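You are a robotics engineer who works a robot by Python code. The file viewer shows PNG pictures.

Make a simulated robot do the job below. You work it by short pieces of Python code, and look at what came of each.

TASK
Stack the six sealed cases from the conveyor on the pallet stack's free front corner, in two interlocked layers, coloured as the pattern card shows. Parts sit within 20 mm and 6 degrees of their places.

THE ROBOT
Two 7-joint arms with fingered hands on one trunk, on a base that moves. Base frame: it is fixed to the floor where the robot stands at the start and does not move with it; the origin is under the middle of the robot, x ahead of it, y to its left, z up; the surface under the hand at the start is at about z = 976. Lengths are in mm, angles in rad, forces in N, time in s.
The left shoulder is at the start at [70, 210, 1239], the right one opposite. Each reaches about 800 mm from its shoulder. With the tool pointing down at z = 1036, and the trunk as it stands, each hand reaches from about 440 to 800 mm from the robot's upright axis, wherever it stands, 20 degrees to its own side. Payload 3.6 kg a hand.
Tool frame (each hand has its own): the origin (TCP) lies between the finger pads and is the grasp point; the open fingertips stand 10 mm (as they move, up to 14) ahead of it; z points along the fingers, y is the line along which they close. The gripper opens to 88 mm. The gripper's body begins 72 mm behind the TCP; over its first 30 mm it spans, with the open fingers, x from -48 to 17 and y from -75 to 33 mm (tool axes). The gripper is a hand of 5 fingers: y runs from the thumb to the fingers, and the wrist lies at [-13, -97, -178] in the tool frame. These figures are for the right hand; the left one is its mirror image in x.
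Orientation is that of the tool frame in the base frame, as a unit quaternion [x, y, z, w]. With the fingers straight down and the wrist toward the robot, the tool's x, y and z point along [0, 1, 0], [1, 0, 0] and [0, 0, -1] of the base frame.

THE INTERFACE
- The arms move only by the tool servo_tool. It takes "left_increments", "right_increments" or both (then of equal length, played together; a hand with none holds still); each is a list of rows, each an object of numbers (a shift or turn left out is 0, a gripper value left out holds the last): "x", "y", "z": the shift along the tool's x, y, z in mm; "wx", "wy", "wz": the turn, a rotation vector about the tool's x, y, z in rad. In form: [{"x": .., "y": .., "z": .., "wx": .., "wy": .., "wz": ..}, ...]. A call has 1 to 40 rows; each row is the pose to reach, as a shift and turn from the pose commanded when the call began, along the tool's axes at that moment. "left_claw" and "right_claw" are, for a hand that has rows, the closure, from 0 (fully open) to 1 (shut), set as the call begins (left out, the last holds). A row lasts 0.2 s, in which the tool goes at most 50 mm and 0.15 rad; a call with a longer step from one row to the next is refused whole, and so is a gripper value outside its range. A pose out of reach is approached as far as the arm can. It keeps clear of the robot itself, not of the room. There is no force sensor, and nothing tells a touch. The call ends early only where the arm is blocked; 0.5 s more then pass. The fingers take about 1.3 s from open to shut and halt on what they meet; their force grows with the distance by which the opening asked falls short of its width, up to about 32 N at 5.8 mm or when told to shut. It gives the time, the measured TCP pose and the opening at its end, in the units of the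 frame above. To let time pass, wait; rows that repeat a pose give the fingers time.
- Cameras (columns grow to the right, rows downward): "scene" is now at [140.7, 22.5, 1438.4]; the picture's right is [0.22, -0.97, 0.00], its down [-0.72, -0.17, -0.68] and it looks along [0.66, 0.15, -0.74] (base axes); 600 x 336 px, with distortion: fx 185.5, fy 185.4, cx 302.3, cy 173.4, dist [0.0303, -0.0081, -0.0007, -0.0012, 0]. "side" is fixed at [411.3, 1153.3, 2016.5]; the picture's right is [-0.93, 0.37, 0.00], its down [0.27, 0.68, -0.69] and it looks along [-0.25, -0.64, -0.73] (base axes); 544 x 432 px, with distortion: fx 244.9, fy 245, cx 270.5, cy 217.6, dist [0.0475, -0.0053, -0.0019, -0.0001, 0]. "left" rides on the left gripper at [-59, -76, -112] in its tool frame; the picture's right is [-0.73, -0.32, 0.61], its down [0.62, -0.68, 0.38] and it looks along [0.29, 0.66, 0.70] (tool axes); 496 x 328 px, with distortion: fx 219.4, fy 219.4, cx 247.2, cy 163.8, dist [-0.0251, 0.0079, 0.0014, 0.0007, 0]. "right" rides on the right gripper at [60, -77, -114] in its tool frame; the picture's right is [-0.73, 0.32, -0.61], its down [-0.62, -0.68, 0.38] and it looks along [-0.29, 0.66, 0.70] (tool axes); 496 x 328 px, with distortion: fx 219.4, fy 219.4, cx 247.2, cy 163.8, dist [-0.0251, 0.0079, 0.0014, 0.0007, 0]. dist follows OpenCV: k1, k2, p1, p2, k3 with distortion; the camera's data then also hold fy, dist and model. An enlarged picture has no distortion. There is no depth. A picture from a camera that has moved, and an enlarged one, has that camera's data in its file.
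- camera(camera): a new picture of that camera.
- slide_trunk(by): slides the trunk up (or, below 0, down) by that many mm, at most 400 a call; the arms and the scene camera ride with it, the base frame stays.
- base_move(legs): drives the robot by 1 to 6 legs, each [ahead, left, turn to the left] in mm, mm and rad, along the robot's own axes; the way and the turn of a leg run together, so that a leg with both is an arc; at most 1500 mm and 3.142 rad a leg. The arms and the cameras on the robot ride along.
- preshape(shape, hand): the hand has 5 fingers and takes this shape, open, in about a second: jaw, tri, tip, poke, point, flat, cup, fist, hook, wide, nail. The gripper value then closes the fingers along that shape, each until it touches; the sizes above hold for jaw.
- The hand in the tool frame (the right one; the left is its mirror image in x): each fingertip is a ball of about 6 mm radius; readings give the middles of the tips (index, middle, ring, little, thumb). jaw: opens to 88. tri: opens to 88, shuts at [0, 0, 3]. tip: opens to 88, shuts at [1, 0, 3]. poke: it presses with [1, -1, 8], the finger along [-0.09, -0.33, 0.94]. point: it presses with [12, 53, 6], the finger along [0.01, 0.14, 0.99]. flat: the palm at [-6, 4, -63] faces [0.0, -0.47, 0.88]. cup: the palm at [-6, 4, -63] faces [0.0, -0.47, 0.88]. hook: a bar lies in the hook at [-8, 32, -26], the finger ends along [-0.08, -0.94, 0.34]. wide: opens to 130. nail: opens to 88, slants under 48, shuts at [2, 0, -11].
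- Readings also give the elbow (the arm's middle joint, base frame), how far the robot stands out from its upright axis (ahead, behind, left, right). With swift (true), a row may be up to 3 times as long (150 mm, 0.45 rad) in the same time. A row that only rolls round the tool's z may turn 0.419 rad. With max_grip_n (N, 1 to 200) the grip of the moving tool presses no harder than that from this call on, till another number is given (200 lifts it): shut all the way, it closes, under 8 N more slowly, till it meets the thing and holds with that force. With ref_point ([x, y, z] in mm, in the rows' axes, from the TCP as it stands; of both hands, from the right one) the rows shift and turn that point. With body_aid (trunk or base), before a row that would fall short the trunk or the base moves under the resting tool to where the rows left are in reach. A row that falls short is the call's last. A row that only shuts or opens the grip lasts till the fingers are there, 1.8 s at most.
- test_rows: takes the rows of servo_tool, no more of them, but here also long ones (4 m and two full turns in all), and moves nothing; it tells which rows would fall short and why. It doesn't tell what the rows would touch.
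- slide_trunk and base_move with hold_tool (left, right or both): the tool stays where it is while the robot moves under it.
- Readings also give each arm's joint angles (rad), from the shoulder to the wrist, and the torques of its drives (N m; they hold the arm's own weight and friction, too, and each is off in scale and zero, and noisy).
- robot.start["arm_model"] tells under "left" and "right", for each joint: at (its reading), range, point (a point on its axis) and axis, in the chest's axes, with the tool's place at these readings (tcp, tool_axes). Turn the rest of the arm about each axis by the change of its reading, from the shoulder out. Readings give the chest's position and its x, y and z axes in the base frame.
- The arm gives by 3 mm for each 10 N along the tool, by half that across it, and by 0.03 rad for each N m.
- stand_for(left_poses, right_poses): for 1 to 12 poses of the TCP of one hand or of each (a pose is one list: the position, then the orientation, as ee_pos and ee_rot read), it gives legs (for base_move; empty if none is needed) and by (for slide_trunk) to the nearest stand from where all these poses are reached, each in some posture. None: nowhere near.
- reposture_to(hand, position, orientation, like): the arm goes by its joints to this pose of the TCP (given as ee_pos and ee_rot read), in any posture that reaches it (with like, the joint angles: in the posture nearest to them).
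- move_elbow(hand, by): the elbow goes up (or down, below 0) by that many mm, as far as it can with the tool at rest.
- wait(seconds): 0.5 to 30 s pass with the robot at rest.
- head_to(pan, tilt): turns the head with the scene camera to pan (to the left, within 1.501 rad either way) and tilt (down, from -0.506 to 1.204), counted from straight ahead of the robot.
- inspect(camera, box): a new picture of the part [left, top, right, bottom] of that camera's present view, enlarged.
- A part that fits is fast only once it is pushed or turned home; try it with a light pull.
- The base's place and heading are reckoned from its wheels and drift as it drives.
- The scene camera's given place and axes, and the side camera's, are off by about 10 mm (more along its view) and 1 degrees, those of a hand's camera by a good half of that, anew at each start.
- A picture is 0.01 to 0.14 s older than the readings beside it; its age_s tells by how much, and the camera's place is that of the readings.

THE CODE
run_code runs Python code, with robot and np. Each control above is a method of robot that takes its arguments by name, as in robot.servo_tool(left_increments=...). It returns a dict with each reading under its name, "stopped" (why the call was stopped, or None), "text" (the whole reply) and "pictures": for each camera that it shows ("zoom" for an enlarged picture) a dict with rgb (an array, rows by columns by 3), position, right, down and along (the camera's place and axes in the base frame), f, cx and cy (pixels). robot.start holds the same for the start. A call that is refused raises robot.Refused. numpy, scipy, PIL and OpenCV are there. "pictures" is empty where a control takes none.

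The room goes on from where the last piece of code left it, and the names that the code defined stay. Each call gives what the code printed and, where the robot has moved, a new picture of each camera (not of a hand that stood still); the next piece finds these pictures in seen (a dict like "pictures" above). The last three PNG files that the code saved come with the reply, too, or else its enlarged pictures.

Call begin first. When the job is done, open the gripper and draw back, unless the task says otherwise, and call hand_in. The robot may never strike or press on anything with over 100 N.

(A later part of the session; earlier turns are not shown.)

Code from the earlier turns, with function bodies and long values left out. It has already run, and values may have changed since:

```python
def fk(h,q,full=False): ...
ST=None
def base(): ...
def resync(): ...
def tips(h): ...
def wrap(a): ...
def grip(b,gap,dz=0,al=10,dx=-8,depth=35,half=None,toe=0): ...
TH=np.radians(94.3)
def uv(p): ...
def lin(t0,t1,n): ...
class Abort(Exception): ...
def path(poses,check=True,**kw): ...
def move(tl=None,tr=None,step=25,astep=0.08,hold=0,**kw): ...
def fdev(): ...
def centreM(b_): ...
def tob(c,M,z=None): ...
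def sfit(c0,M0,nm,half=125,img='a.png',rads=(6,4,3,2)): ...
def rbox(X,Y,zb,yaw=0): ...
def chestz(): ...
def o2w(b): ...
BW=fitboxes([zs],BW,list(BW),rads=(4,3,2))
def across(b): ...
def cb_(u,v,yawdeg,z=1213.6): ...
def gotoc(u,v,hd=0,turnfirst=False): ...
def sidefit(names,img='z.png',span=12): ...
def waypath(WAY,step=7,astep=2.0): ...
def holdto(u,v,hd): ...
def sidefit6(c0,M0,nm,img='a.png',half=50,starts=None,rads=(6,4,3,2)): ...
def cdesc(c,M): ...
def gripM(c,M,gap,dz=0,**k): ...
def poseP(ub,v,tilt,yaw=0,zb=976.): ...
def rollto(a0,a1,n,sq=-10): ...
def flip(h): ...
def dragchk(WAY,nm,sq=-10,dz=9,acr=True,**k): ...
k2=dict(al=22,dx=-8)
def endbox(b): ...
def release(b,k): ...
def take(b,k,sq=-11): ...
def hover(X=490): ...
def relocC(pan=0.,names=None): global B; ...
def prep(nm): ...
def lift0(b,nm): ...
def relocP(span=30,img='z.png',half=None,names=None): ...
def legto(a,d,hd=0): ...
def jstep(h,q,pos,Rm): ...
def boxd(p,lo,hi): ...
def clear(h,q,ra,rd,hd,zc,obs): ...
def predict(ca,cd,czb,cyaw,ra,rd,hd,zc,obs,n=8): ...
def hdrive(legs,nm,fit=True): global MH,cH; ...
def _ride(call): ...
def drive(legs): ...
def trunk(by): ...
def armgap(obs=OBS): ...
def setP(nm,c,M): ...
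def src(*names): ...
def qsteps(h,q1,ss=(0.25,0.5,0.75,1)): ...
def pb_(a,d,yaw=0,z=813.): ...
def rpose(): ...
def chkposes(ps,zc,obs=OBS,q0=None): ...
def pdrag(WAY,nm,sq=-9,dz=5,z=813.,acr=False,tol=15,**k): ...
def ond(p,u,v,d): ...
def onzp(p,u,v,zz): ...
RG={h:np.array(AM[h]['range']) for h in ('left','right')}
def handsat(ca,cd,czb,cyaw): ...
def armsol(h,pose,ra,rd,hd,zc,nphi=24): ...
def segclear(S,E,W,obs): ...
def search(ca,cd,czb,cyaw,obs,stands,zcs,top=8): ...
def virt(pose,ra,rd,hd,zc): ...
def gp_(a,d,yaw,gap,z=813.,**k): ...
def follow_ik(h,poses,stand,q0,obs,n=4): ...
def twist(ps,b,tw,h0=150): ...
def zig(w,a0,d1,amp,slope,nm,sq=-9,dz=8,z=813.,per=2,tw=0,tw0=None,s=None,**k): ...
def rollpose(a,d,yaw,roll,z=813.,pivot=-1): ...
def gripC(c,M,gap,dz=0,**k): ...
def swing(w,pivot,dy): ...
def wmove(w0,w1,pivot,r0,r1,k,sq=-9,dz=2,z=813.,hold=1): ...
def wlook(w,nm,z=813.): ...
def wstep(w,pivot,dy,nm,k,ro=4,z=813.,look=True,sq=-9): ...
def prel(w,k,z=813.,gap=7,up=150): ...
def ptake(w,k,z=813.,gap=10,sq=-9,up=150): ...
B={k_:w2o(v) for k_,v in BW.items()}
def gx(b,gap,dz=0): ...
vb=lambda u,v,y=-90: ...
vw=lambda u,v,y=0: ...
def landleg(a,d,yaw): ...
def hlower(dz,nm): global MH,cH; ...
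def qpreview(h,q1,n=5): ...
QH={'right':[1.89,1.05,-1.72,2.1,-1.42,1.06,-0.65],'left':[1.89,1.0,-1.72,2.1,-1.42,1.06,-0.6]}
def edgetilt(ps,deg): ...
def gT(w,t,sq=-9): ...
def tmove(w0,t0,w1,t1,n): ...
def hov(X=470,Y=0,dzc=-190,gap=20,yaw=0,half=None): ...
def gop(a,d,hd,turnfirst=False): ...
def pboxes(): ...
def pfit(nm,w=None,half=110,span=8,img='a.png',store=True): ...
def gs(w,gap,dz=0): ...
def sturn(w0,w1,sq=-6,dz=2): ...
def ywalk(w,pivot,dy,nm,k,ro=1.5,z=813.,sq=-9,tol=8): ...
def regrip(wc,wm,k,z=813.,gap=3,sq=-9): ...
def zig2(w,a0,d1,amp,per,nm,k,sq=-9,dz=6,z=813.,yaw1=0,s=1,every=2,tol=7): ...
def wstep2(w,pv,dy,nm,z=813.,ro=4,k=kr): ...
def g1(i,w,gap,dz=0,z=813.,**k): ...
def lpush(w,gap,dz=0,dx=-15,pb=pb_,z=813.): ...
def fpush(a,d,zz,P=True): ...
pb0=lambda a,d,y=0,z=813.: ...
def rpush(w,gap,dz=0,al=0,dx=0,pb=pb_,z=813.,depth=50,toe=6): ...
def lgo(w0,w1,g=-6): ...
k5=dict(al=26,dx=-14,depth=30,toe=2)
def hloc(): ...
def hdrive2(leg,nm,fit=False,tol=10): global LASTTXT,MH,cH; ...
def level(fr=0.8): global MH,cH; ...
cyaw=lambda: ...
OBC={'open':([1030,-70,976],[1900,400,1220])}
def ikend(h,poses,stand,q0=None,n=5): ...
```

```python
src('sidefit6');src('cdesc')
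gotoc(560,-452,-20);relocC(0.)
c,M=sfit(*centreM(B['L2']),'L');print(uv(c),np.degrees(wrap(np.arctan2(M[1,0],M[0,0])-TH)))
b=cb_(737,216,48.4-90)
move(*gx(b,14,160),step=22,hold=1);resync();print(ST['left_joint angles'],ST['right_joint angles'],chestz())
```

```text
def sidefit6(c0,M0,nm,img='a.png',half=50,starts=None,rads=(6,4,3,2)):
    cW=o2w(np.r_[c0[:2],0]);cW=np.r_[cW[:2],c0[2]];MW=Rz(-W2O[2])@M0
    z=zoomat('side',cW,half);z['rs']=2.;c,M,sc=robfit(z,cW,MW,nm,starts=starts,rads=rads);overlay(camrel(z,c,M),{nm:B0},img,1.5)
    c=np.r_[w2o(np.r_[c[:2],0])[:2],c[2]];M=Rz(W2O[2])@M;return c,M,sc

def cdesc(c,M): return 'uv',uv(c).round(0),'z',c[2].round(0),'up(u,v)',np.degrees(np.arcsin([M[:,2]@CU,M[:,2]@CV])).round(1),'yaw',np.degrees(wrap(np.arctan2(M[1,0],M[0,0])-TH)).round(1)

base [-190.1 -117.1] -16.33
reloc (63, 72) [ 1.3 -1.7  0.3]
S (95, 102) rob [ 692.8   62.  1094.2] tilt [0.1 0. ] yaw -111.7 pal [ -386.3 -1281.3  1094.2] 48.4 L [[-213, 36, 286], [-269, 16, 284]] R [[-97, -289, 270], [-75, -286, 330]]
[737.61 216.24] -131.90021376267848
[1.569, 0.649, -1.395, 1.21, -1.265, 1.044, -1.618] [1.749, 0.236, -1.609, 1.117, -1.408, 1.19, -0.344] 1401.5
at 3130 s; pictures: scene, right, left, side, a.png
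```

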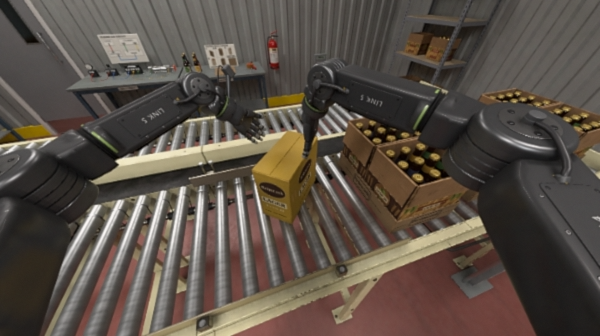

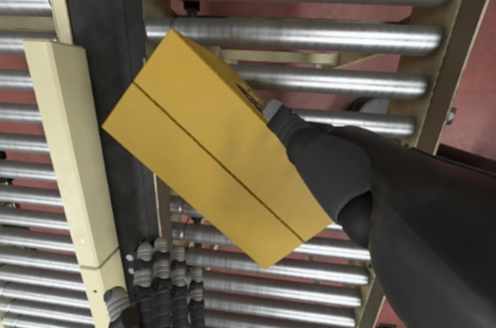

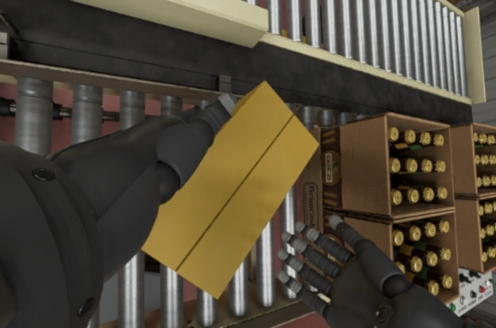

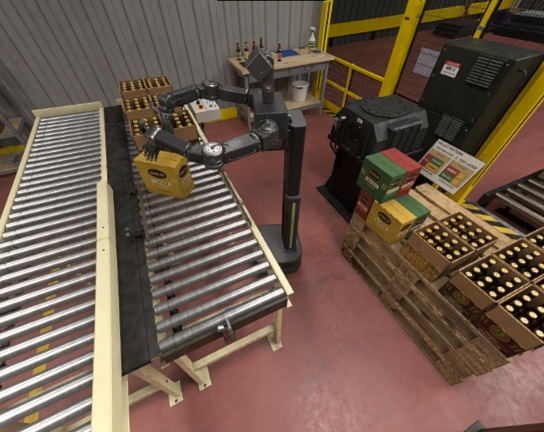

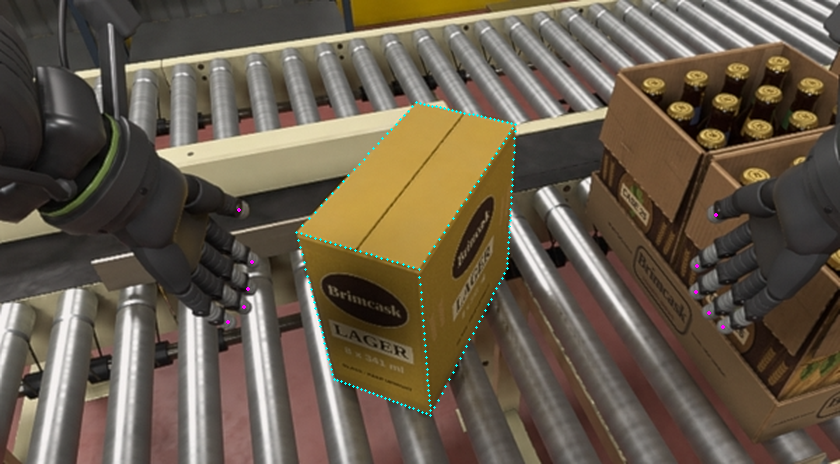

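```python
def dragx(WAY,nm,sq=-9,dz=6):
    for w0,w1 in zip(WAY[:-1],WAY[1:]):
        ps=[gx(cb_(w[0],w[1],w[2]-90),sq,dz) for w in waypath([w0,w1],6,1.4)];path(ps+ps[-1:]*2)
        c0,M0=centreM(cb_(*w1));c,M,sc=sidefit6(c0,M0,nm[0],starts=[(0,0,0,0),(0,8,0,0),(0,-8,0,0),(0,0,0,0.08),(0,0,0,-0.08),(10,0,0,0),(-10,0,0,0)])
        print(np.round(w1),fdev(),sc,*cdesc(c,M));B[nm]=tob(c,M,1213.6);BW[nm]=o2w(B[nm])
        if np.linalg.norm(c-c0)>22 or M[2,2]<np.cos(0.07): raise Abort('case not following')
move(*gx(b,14),step=16,hold=2);f=fdev();print(f)
if np.abs(f).max()>14: raise Abort('touch')
resync();move(*gx(b,-9),step=4,hold=2);print('squeeze',fdev())
dragx([(737,216,48.4),(705,184,46)],'L2')
```

```text
[[-1.0, 4.0, 6.0], [1.0, 2.0, 1.0]]
squeeze [[-8.0, -15.0, -6.0], [-2.0, 25.0, -1.0]]
[705 184  46] [[-10.0, -15.0, -5.0], [-6.0, 19.0, 6.0]] (75, 82) uv [712. 197.] z 1093.0 up(u,v) [-0.1  0. ] yaw 49.5
at 3138 s; pictures: scene, right, left, side, a.png
```

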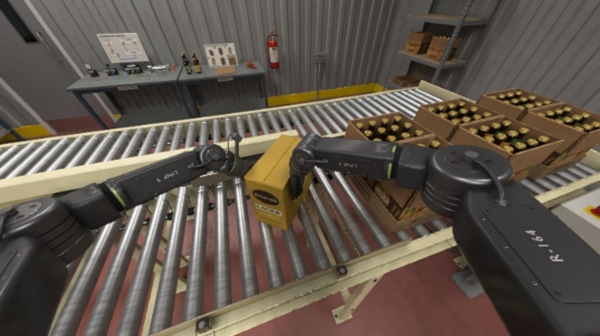

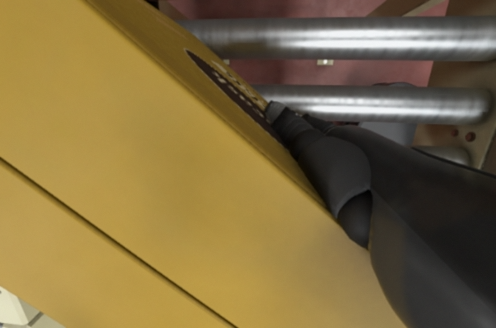

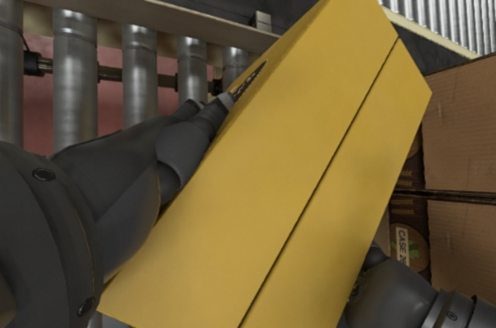

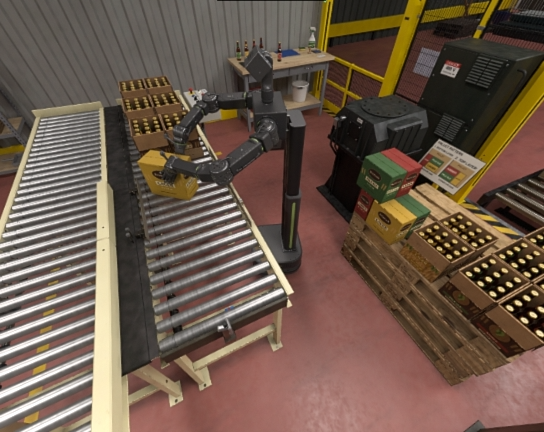

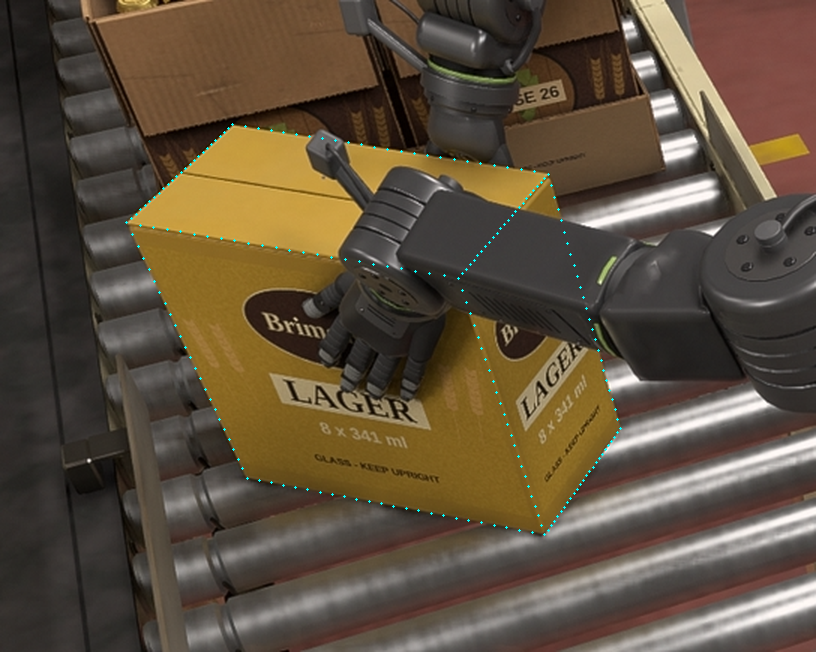

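```python
dragx([(705,184,46),(668,147,45),(630,110,44)],'L2')
```

```text
[668 147  45] [[-15.0, -22.0, -4.0], [-3.0, 19.0, 5.0]] (75, 84) uv [683. 167.] z 1093.0 up(u,v) [-0.2  0. ] yaw 47.6
Traceback (most recent call last):
  File "code311", line 1, in <module>
    dragx([(705,184,46),(668,147,45),(630,110,44)],'L2')
    ~~~~~^^^^^^^^^^^^^^^^^^^^^^^^^^^^^^^^^^^^^^^^^^^^^^^
  File "code310", line 6, in dragx
    if np.linalg.norm(c-c0)>22 or M[2,2]<np.cos(0.07): raise Abort('case not following')
                                                       ^^^^^^^^^^^^^^^^^^^^^^^^^^^^^^^^^
Abort: case not following
at 3141 s; pictures: scene, right, left, side, a.png
```

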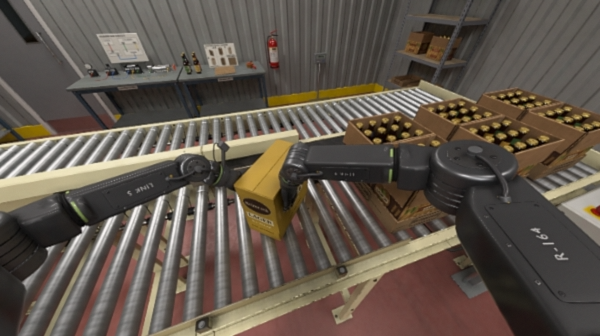

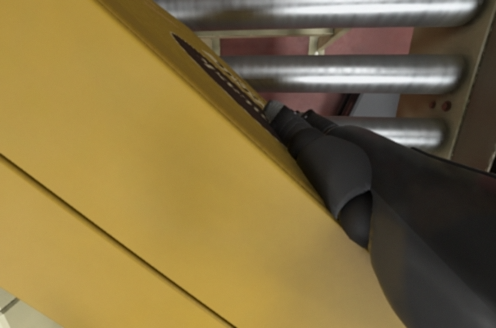

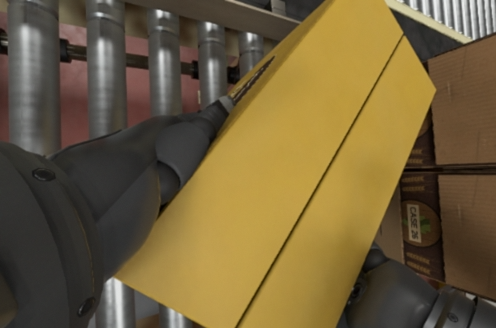

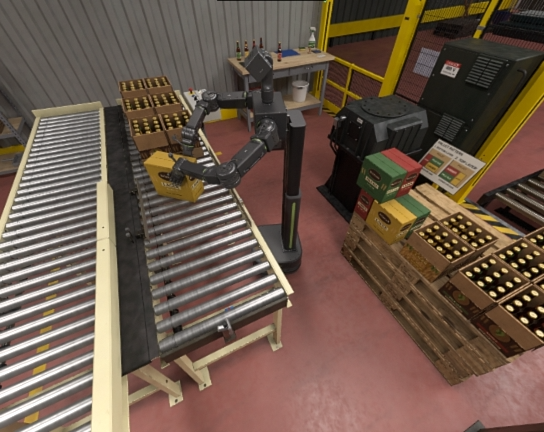

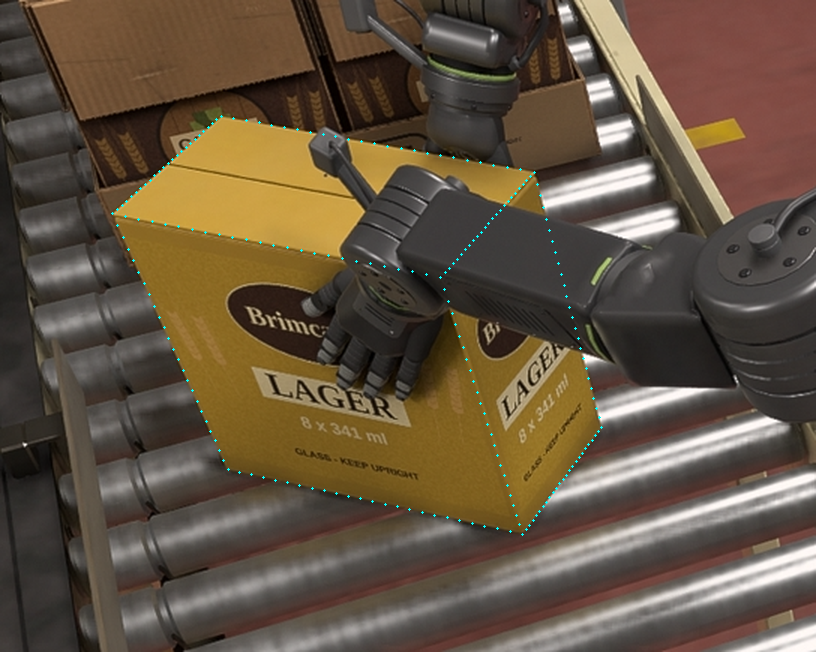

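```python
move(*gx(cb_(674,155,46-90),-6,3),step=3,hold=1)
move(*gx(cb_(674,155,47-90),5,0),step=3,hold=1);resync()
c0,M0=centreM(cb_(683,167,47.6));c,M,sc=sidefit6(c0,M0,'L');print(sc,*cdesc(c,M))
w=(*uv(c),47.6)
move(*gx(cb_(w[0]+5,w[1]+5,w[2]-90),5,0),step=5,hold=1);resync();move(*gx(cb_(w[0]+5,w[1]+5,w[2]-90),-11,0),step=3,hold=2);print(fdev())
dragx([(w[0]+5,w[1]+5,w[2]),(650,133,45),(620,103,43)],'L2',sq=-11,dz=8)
```

```text
(78, 86) uv [683. 167.] z 1093.0 up(u,v) [-0.1  0. ] yaw 47.7
[[-10.0, -19.0, -2.0], [3.0, 21.0, -2.0]]
[650 133  45] [[-13.0, -25.0, 4.0], [-2.0, 27.0, 11.0]] (83, 85) uv [647. 132.] z 1093.0 up(u,v) [-0.  0.] yaw 47.4
[620 103  43] [[-15.0, -18.0, -2.0], [-7.0, 25.0, 4.0]] (80, 85) uv [618. 105.] z 1093.0 up(u,v) [-0.   0.1] yaw 45.9
at 3153 s; pictures: scene, right, left, side, a.png
```

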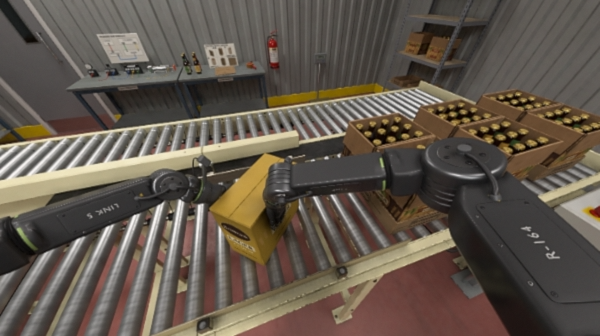

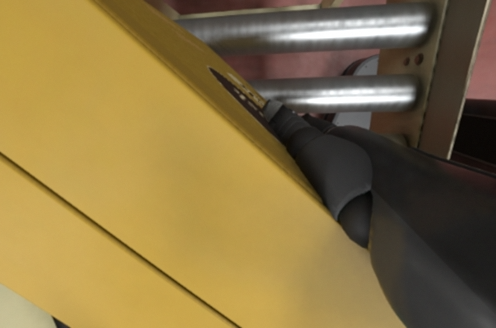

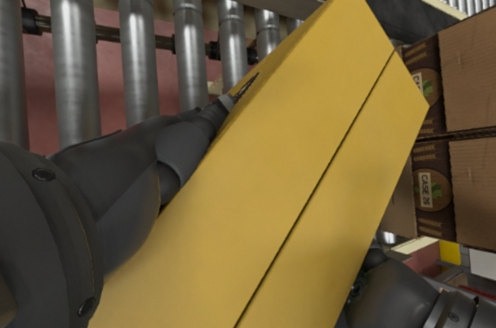

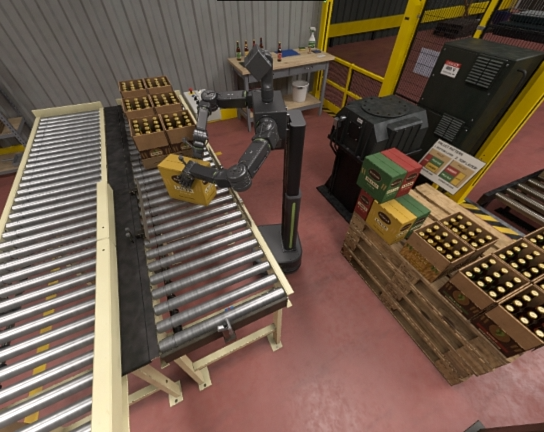

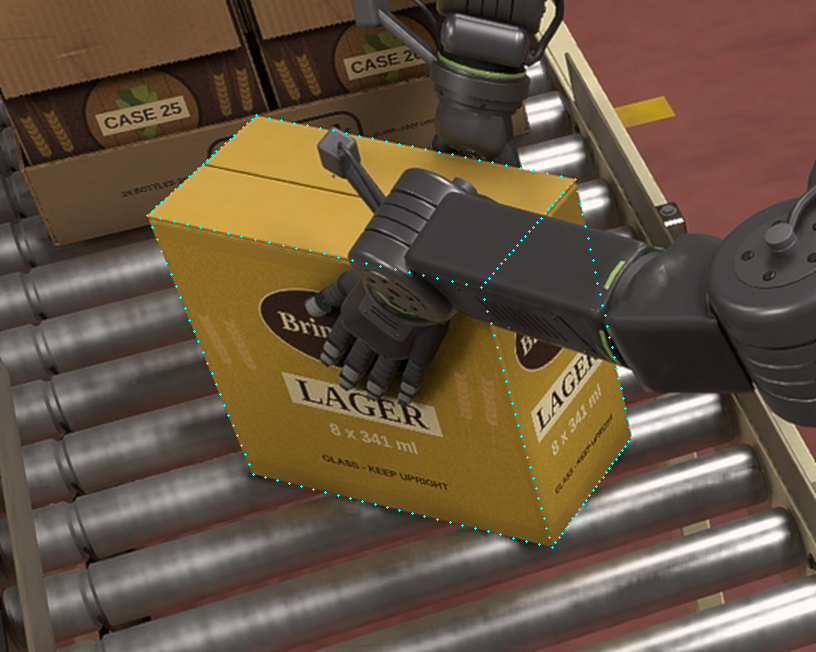

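```python
b=cb_(620,106,45.5-90)
move(*gx(b,-3,3),step=3);move(*gx(b,14),step=5,hold=1);resync();move(*gx(b,14,165),step=22,hold=1);resync()
move(*grip(rbox(520,0,976),40,dz=175,al=22),step=22,astep=0.07,hold=1);resync();print(tips('left')[:,2].min(),tips('right')[:,2].min())
gotoc(715,-452,27);relocC(0.);sidefit(['L2'])
c,M=sfit(*centreM(B['L2']),'L');print(*cdesc(c,M))
st=(715,-452,27,1400)
WAY=[(618,105,46),(610,98,30),(598,90,15),(585,82,4)]
for i,h in enumerate(('left','right')):
    for n in range(1,5):
        print(h,ikend(h,[grip(pb0(*WAY[0],1213.6),14,dz=130,**k5)[i]]+[grip(pb0(*w,1213.6),0,**k5)[i] for w in WAY[:n]],st,ST[h+'_joint angles']))
```

```text
1262.5087272472626 1261.6396401890227
base [-171.9 -268.1] 31.23
reloc (61, 68) [ 3.3  6.3 -1.3]
L2 (77, 102) [617. 105.] 46.0
S (81, 94) rob [ 532.  -174.1 1095.8] tilt [-0.2  0.5] yaw 17.9 pal [ -268.  -1168.3  1095.8] -133.7 L [[315, -127, 303], [336, -71, 299]] R [[-12, -5, 284], [-21, -25, 345]]
uv [619. 104.] z 1096.0 up(u,v) [-0.3 -0.4] yaw 46.0
left (0.13, 0, 444, [1.42, 0.32, -1.71, 1.84, -2.35, 1.14, 0.37])
left (0.13, 0, 444, [1.46, 0.42, -1.73, 1.75, -2.13, 0.87, -0.08])
left (0.13, 0, 444, [1.46, 0.45, -1.71, 1.58, -1.75, 0.75, -0.7])
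left (0.13, 0, 444, [1.41, 0.43, -1.62, 1.41, -1.48, 0.82, -1.19])
right (0.16, 0, 90, [1.37, 1.01, -1.56, 1.39, -1.1, 0.99, -1.84])
right (0.16, 0, 90, [1.4, 1.17, -1.65, 1.72, -1.38, 0.76, -1.32])
right (0.16, 0, 89, [1.41, 1.24, -1.69, 1.99, -1.84, 0.72, -0.64])
right (0.16, 0, 87, [1.37, 1.22, -1.66, 2.15, -2.19, 0.84, -0.14])
at 3169 s; pictures: scene, right, left, side, z.png, a.png
```

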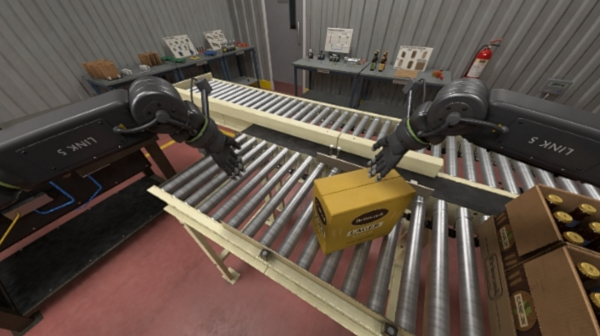

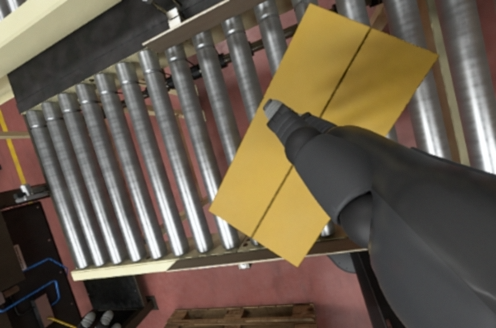

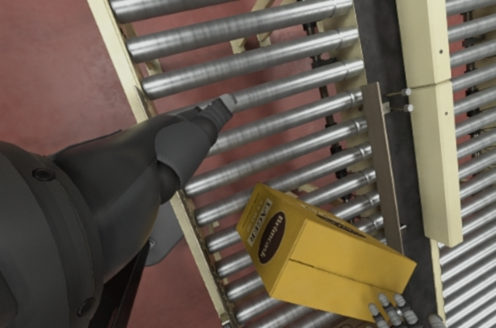

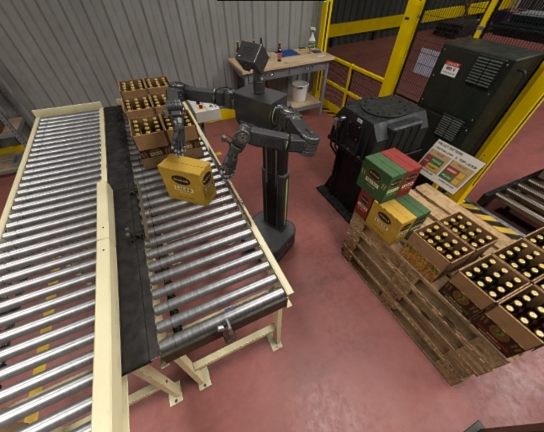

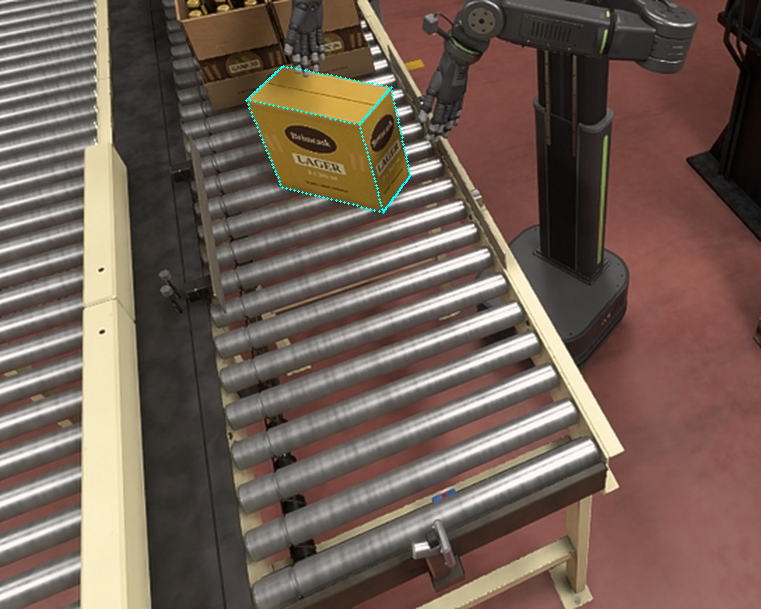

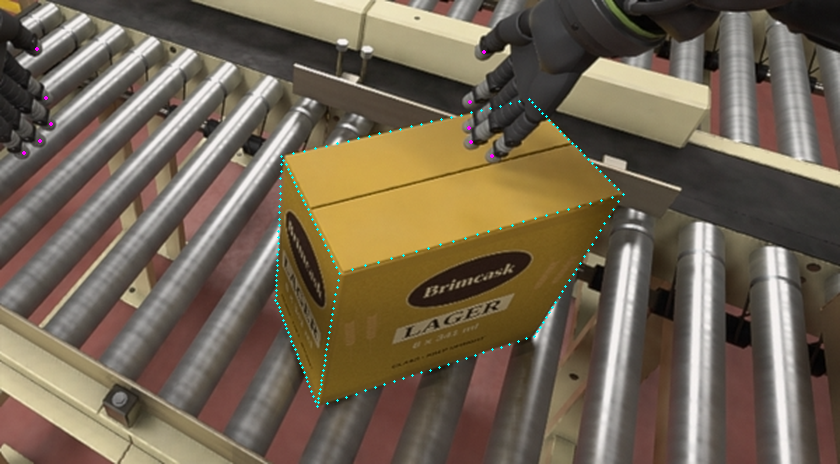

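```python
b=cb_(618,104.5,46)
move(*grip(b,14,dz=150,**k5),step=22,hold=1);move(*grip(b,14,**k5),step=16,hold=2);f=fdev();print(f)
if np.abs(f).max()>14: raise Abort('touch')
resync();move(*grip(b,-11,**k5),step=4,hold=2);print('squeeze',fdev())
dragchk([(618,104.5,46),(608,96,32),(594,88,17)],'L2',acr=False,**k5)
```

```text
[[2.0, -6.0, -6.0], [2.0, 2.0, -5.0]]
squeeze [[2.0, -23.0, -6.0], [-10.0, 23.0, -6.0]]
[608  96  32] [[-6.0, -15.0, 4.0], [-3.0, 33.0, 6.0]] (85, 95) uv [611.  97.] z 1093.0 up(u,v) [ 0.1 -0.1] yaw 32.9
[594  88  17] [[-8.0, -18.0, 5.0], [2.0, 31.0, 2.0]] (84, 90) uv [597.  87.] z 1092.0 up(u,v) [ 0.  -0.2] yaw 18.4
at 3183 s; pictures: scene, right, left, side, a.png
```

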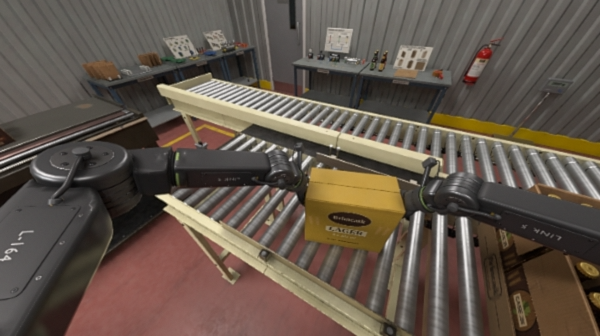

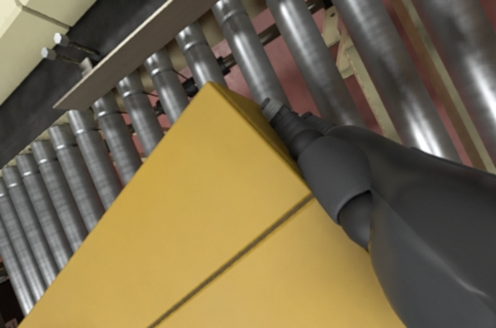

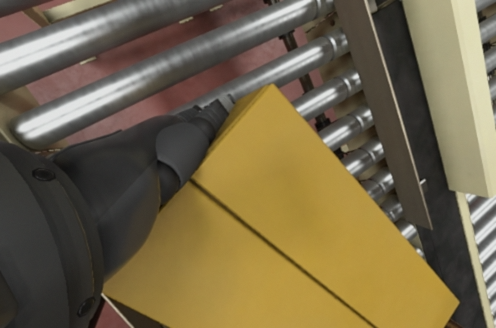

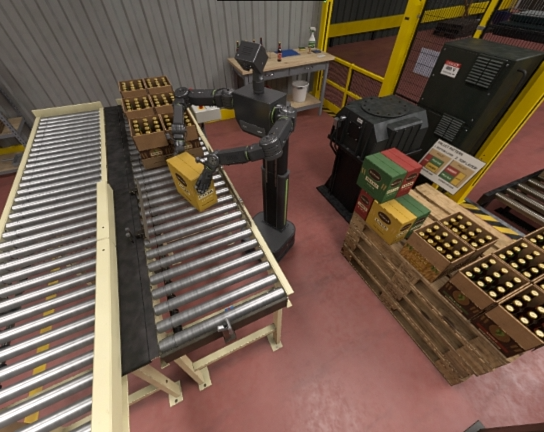

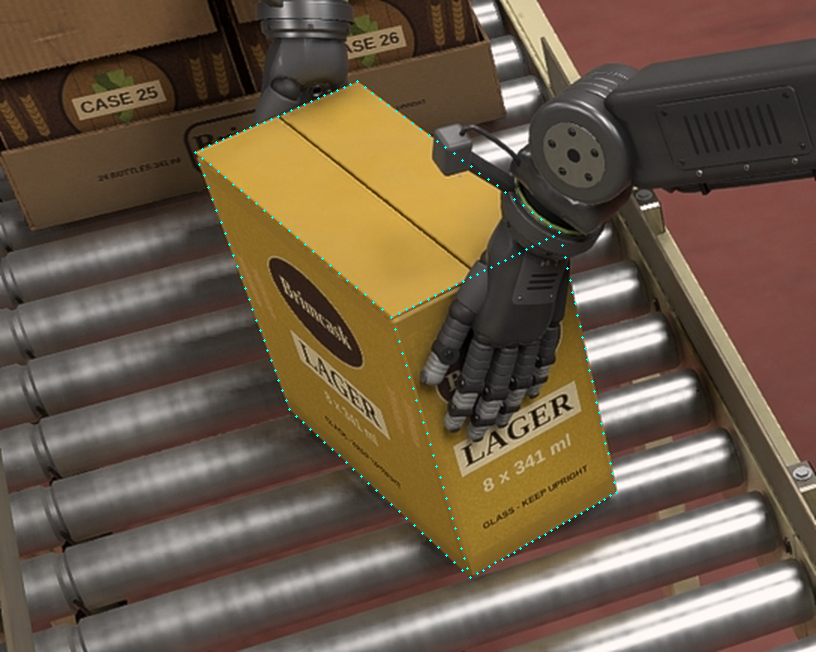

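```python
WAY=[(594,88,17),(530,58,10),(460,26,4),(400,2,0)]
for i,h in enumerate(('left','right')):
    print(h,ikend(h,[grip(pb0(*w,1213.6),0,**k5)[i] for w in WAY],st,ST[h+'_joint angles']))
dragchk(WAY,'L2',acr=False,**k5)
```

```text
left (0.43, 0, 552, [1.41, 0.78, -1.62, 1.31, -1.09, 0.98, -1.84])
right (0.17, 0, 92, [1.34, 0.55, -1.63, 2.03, -2.43, 1.24, 0.41])
[530  58  10] [[-19.0, -14.0, 2.0], [3.0, 36.0, 4.0]] (82, 85) uv [531.  60.] z 1093.0 up(u,v) [ 0.1 -0.2] yaw 11.0
[460  26   4] [[-19.0, -13.0, 0.0], [5.0, 30.0, -2.0]] (82, 89) uv [460.  28.] z 1093.0 up(u,v) [ 0.  -0.2] yaw 5.0
[400   2   0] [[-18.0, -11.0, -3.0], [11.0, 27.0, -0.0]] (83, 91) uv [397.   4.] z 1094.0 up(u,v) [ 0.1 -0.2] yaw 0.2
at 3193 s; pictures: scene, right, left, side, a.png
```

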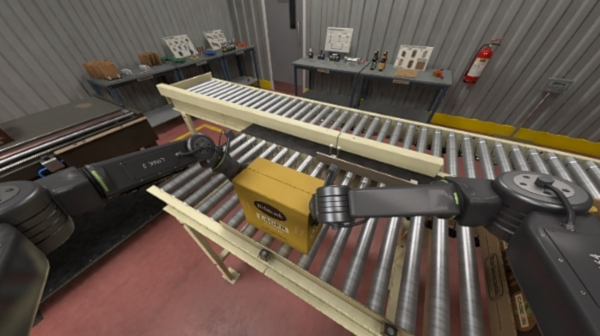

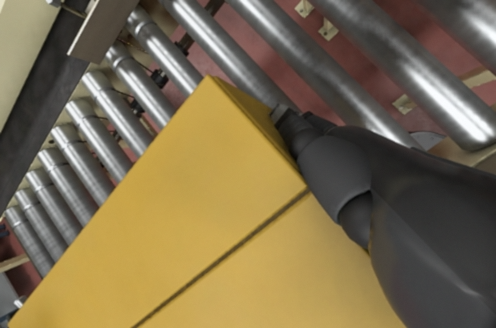

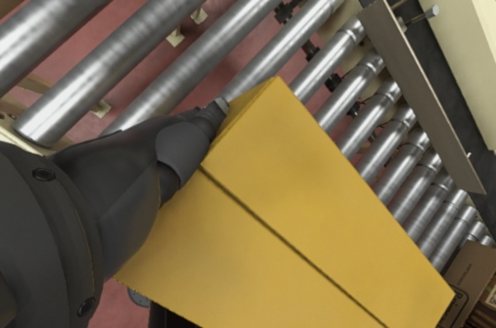

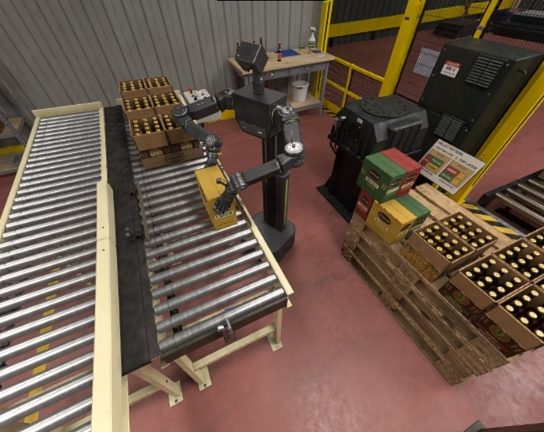

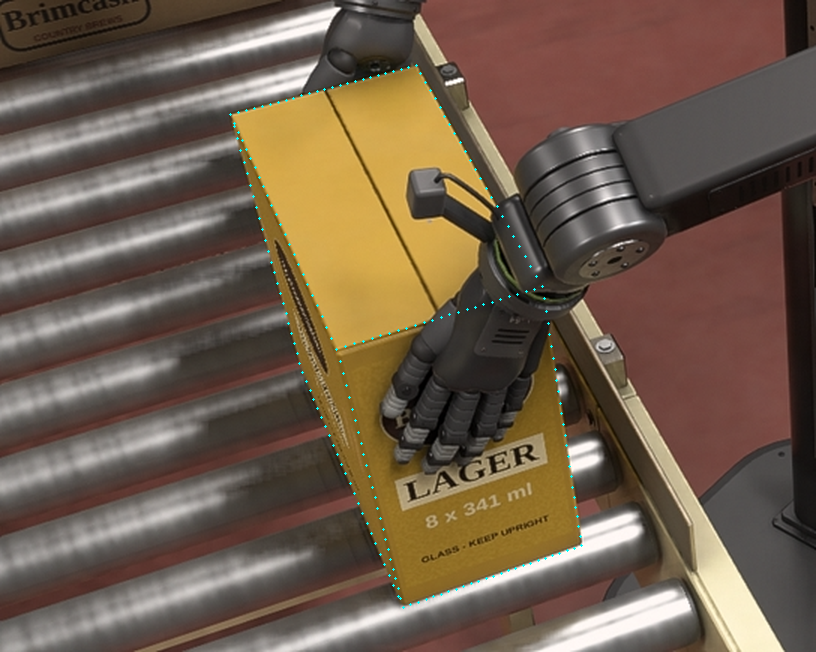

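```python
release(cb_(399,3,0.1),k5);resync()
move(*grip(rbox(490,0,976),40,dz=175,al=22),step=22,astep=0.07,hold=1);resync()
gotoc(225,-480,0,turnfirst=True);relocC(0.);sidefit(['L2'])
w=(*uv(B['L2']),0.);print(w,chestz())
take(cb_(*w),k2)
dragchk([w,(290,2,0),(170,1,0),(55,0,0)],'L2',acr=False,**k2)
```

```text
base [-230.4  209.1] 4.01
reloc (59, 73) [ 0.6 -2.3  1.2]
L2 (58, 83) [398.   5.] -0.2
(np.float64(398.42350686876085), np.float64(4.965639996516378), 0.0) 1407.3
squeeze [[-7.0, -25.0, -6.0], [-2.0, 18.0, -6.0]]
[290   2   0] [[-8.0, -16.0, 2.0], [-6.0, 29.0, 0.0]] (82, 89) uv [293.   3.] z 1094.0 up(u,v) [ 0.1 -0.2] yaw 0.4
[170   1   0] [[-10.0, -15.0, -4.0], [-7.0, 32.0, -5.0]] (85, 93) uv [170.   3.] z 1097.0 up(u,v) [ 0.3 -0.2] yaw 0.1
[55  0  0] [[-11.0, -18.0, -5.0], [-6.0, 21.0, -2.0]] (80, 90) uv [51.  4.] z 1098.0 up(u,v) [ 0.5 -0.2] yaw 0.4
at 3230 s; pictures: scene, right, left, side, z.png, a.png
```

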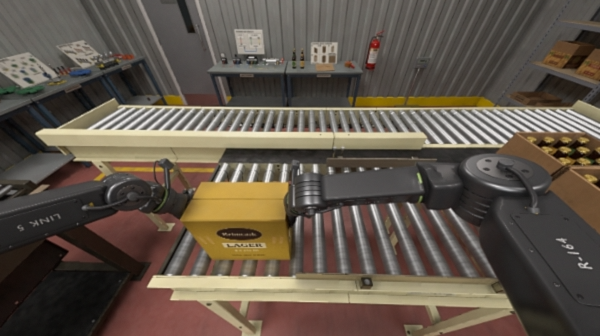

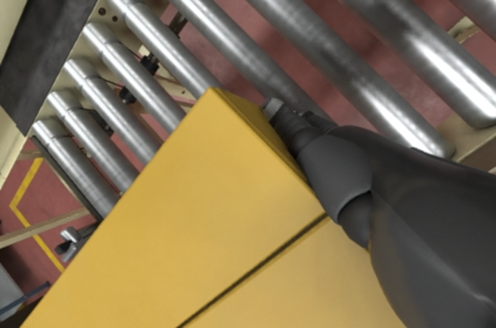

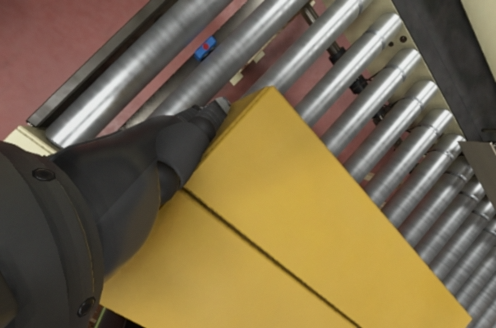

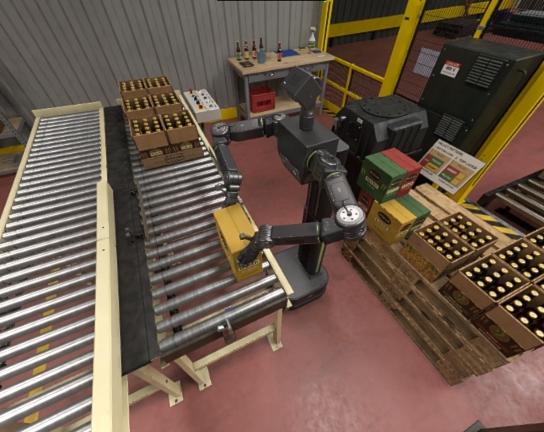

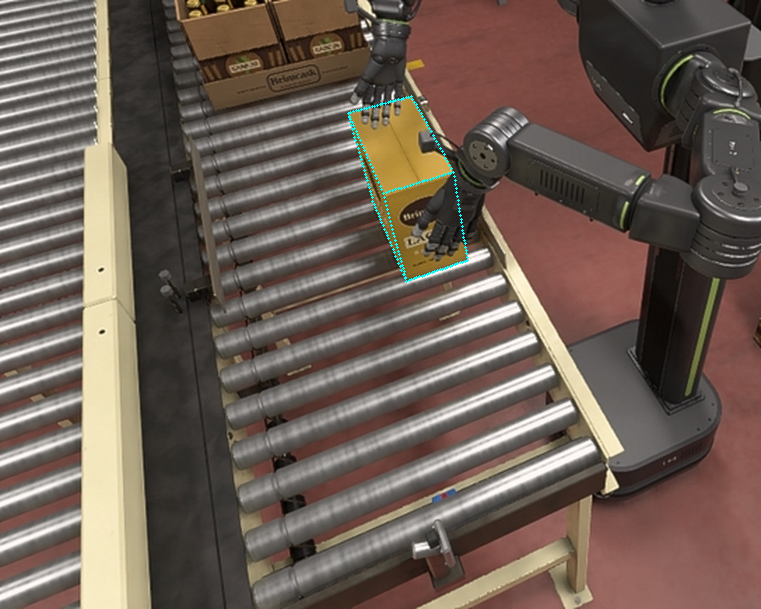

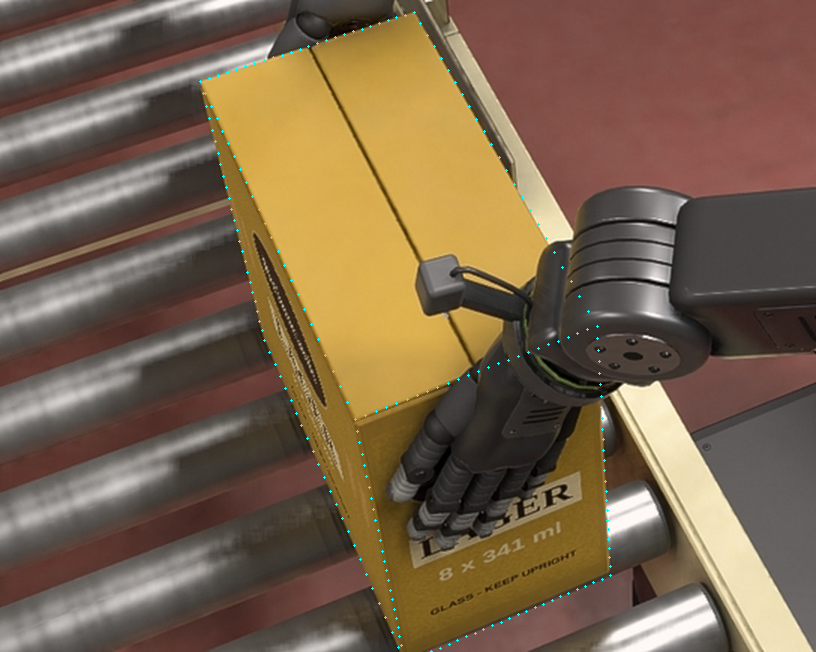

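```python
release(cb_(55,1,0),k2);resync()
move(*grip(rbox(490,0,976),40,dz=175,al=22),step=22,astep=0.07,hold=1);resync()
gotoc(-110,-480,0);relocC(0.);sidefit(['L2'])
c,M=sfit(*centreM(B['L2']),'L');print(*cdesc(c,M),chestz())
w=(*uv(B['L2']),0.)
take(cb_(*w),k2)
dragchk([w,(-50,1,0),(-130,0,0)],'L2',acr=False,**k2)
```

```text
base [-255.8  553.9] 4.07
reloc (61, 73) [-3.  -2.8  0.4]
L2 (69, 90) [51.  4.] 0.3
S (83, 98) rob [ 483.1 -167.3 1095.4] tilt [-0.   0.1] yaw 0.7 pal [  298.  -1064.6  1095.4] -178.9 L [[338, -54, 303], [340, 7, 300]] R [[-10, -35, 286], [-10, -57, 346]]
uv [52.  3.] z 1095.0 up(u,v) [-0.1 -0. ] yaw 0.8 1406.2
squeeze [[-2.0, -23.0, -3.0], [2.0, 24.0, -4.0]]
[-50   1   0] [[-6.0, -19.0, 2.0], [-0.0, 23.0, -3.0]] (75, 86) uv [-50.   3.] z 1098.0 up(u,v) [ 0.5 -0.2] yaw -0.1
[-130    0    0] [[-1.0, -16.0, -0.0], [1.0, 23.0, -7.0]] (71, 77) uv [-128.    2.] z 1096.0 up(u,v) [ 0.3 -0.2] yaw 0.1
at 3260 s; pictures: scene, right, left, side, z.png, a.png
```

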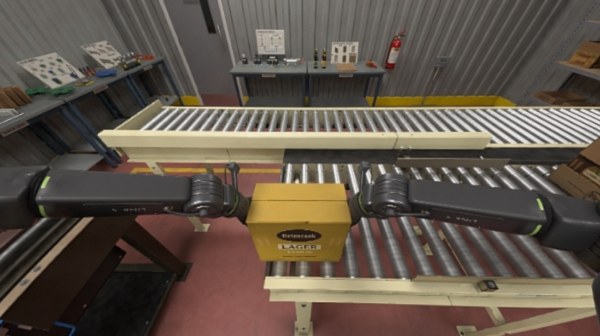

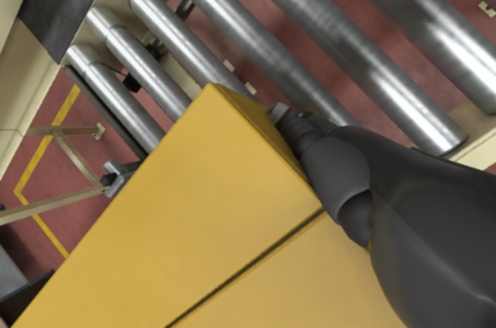

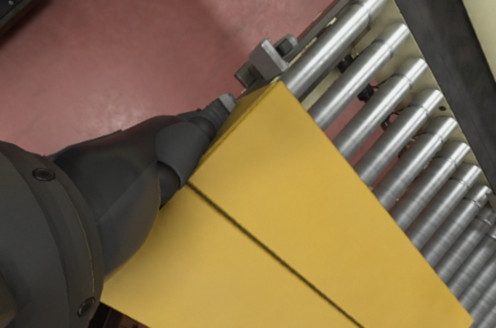

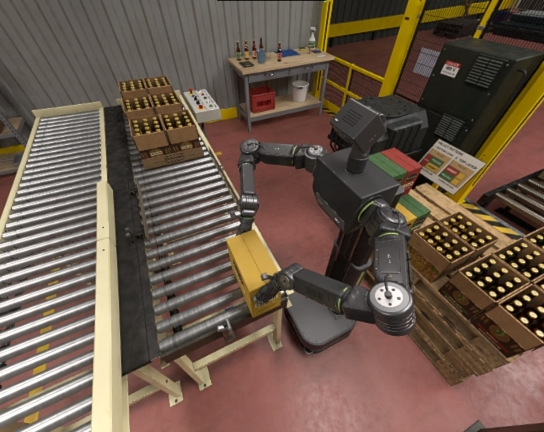

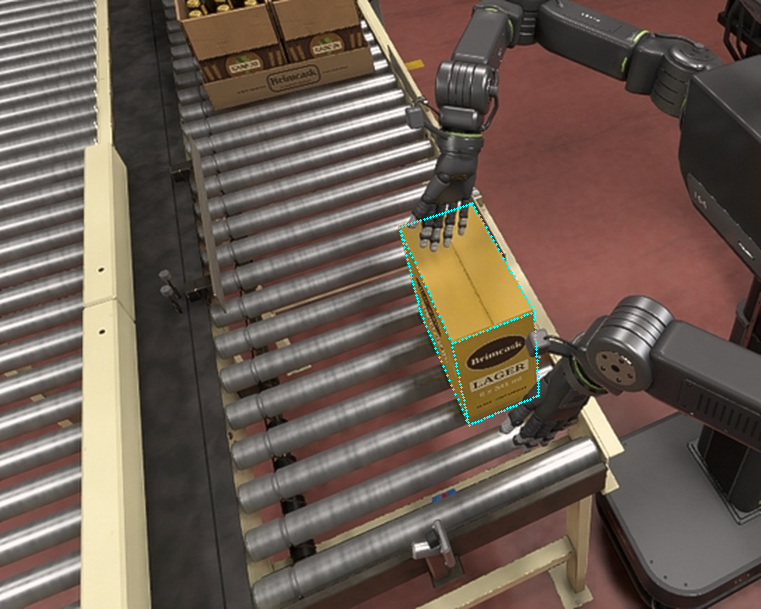

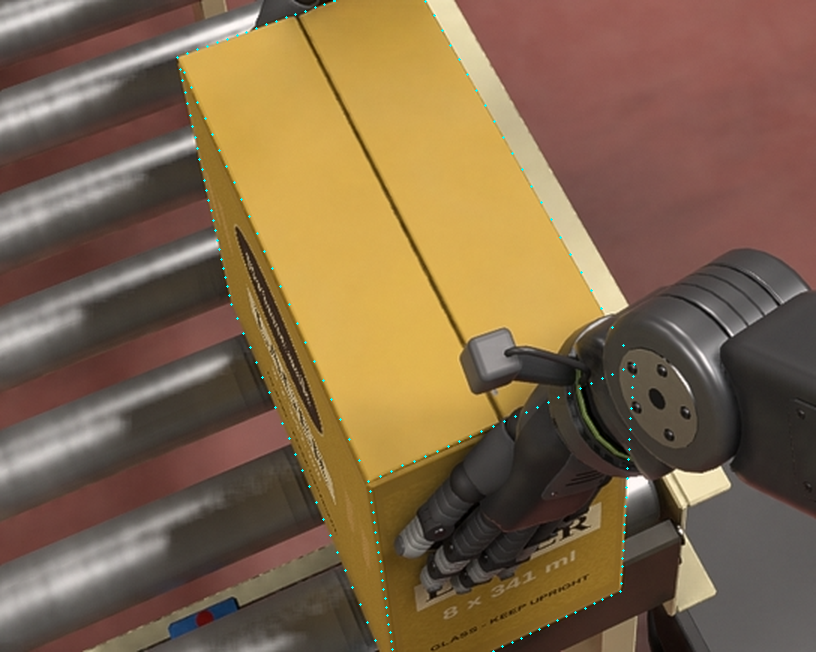

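```python
dragchk([(-130,0,0),(-158,-1,0)],'L2',acr=False,**k2)
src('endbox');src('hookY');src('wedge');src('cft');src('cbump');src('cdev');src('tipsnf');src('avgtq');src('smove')
```

```text
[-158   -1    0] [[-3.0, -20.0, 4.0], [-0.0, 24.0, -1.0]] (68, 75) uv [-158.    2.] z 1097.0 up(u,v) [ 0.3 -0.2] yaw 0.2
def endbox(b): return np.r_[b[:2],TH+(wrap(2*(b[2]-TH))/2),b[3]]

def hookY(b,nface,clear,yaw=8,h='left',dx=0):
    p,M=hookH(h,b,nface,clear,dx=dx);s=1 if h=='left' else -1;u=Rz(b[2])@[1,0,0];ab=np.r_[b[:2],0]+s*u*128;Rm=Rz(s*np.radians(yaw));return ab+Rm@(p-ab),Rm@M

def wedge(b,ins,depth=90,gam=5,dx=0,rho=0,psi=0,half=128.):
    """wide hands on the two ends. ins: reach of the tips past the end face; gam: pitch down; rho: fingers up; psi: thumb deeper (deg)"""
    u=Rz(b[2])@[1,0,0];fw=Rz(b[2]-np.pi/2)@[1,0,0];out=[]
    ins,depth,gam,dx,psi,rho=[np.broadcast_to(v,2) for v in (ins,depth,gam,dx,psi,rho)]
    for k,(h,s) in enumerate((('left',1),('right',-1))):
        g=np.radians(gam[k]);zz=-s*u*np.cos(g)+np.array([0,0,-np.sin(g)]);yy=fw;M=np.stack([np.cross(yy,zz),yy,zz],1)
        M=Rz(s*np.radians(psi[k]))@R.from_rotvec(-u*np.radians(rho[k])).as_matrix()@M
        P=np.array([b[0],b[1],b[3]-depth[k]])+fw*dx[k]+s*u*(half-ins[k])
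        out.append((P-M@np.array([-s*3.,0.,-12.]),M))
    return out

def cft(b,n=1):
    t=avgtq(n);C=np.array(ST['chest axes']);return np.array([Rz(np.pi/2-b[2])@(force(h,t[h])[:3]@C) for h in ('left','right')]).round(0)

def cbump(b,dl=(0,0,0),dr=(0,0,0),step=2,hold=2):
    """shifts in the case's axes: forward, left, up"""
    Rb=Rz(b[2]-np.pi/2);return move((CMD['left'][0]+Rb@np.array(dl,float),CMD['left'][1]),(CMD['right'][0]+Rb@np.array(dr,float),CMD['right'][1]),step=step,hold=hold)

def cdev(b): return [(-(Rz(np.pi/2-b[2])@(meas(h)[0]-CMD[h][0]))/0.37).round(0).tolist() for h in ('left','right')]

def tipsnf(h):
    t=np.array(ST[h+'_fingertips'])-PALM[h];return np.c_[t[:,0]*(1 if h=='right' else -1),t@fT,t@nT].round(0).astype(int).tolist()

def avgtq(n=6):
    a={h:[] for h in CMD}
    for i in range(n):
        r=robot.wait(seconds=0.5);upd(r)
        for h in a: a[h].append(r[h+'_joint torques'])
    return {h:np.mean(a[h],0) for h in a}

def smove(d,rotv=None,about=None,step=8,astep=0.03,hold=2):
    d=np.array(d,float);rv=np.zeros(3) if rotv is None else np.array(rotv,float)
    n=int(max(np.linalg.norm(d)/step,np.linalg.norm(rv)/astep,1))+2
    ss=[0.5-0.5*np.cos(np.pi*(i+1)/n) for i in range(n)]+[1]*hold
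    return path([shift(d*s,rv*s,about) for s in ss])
at 3262 s; pictures: scene, right, left, side, a.png
```

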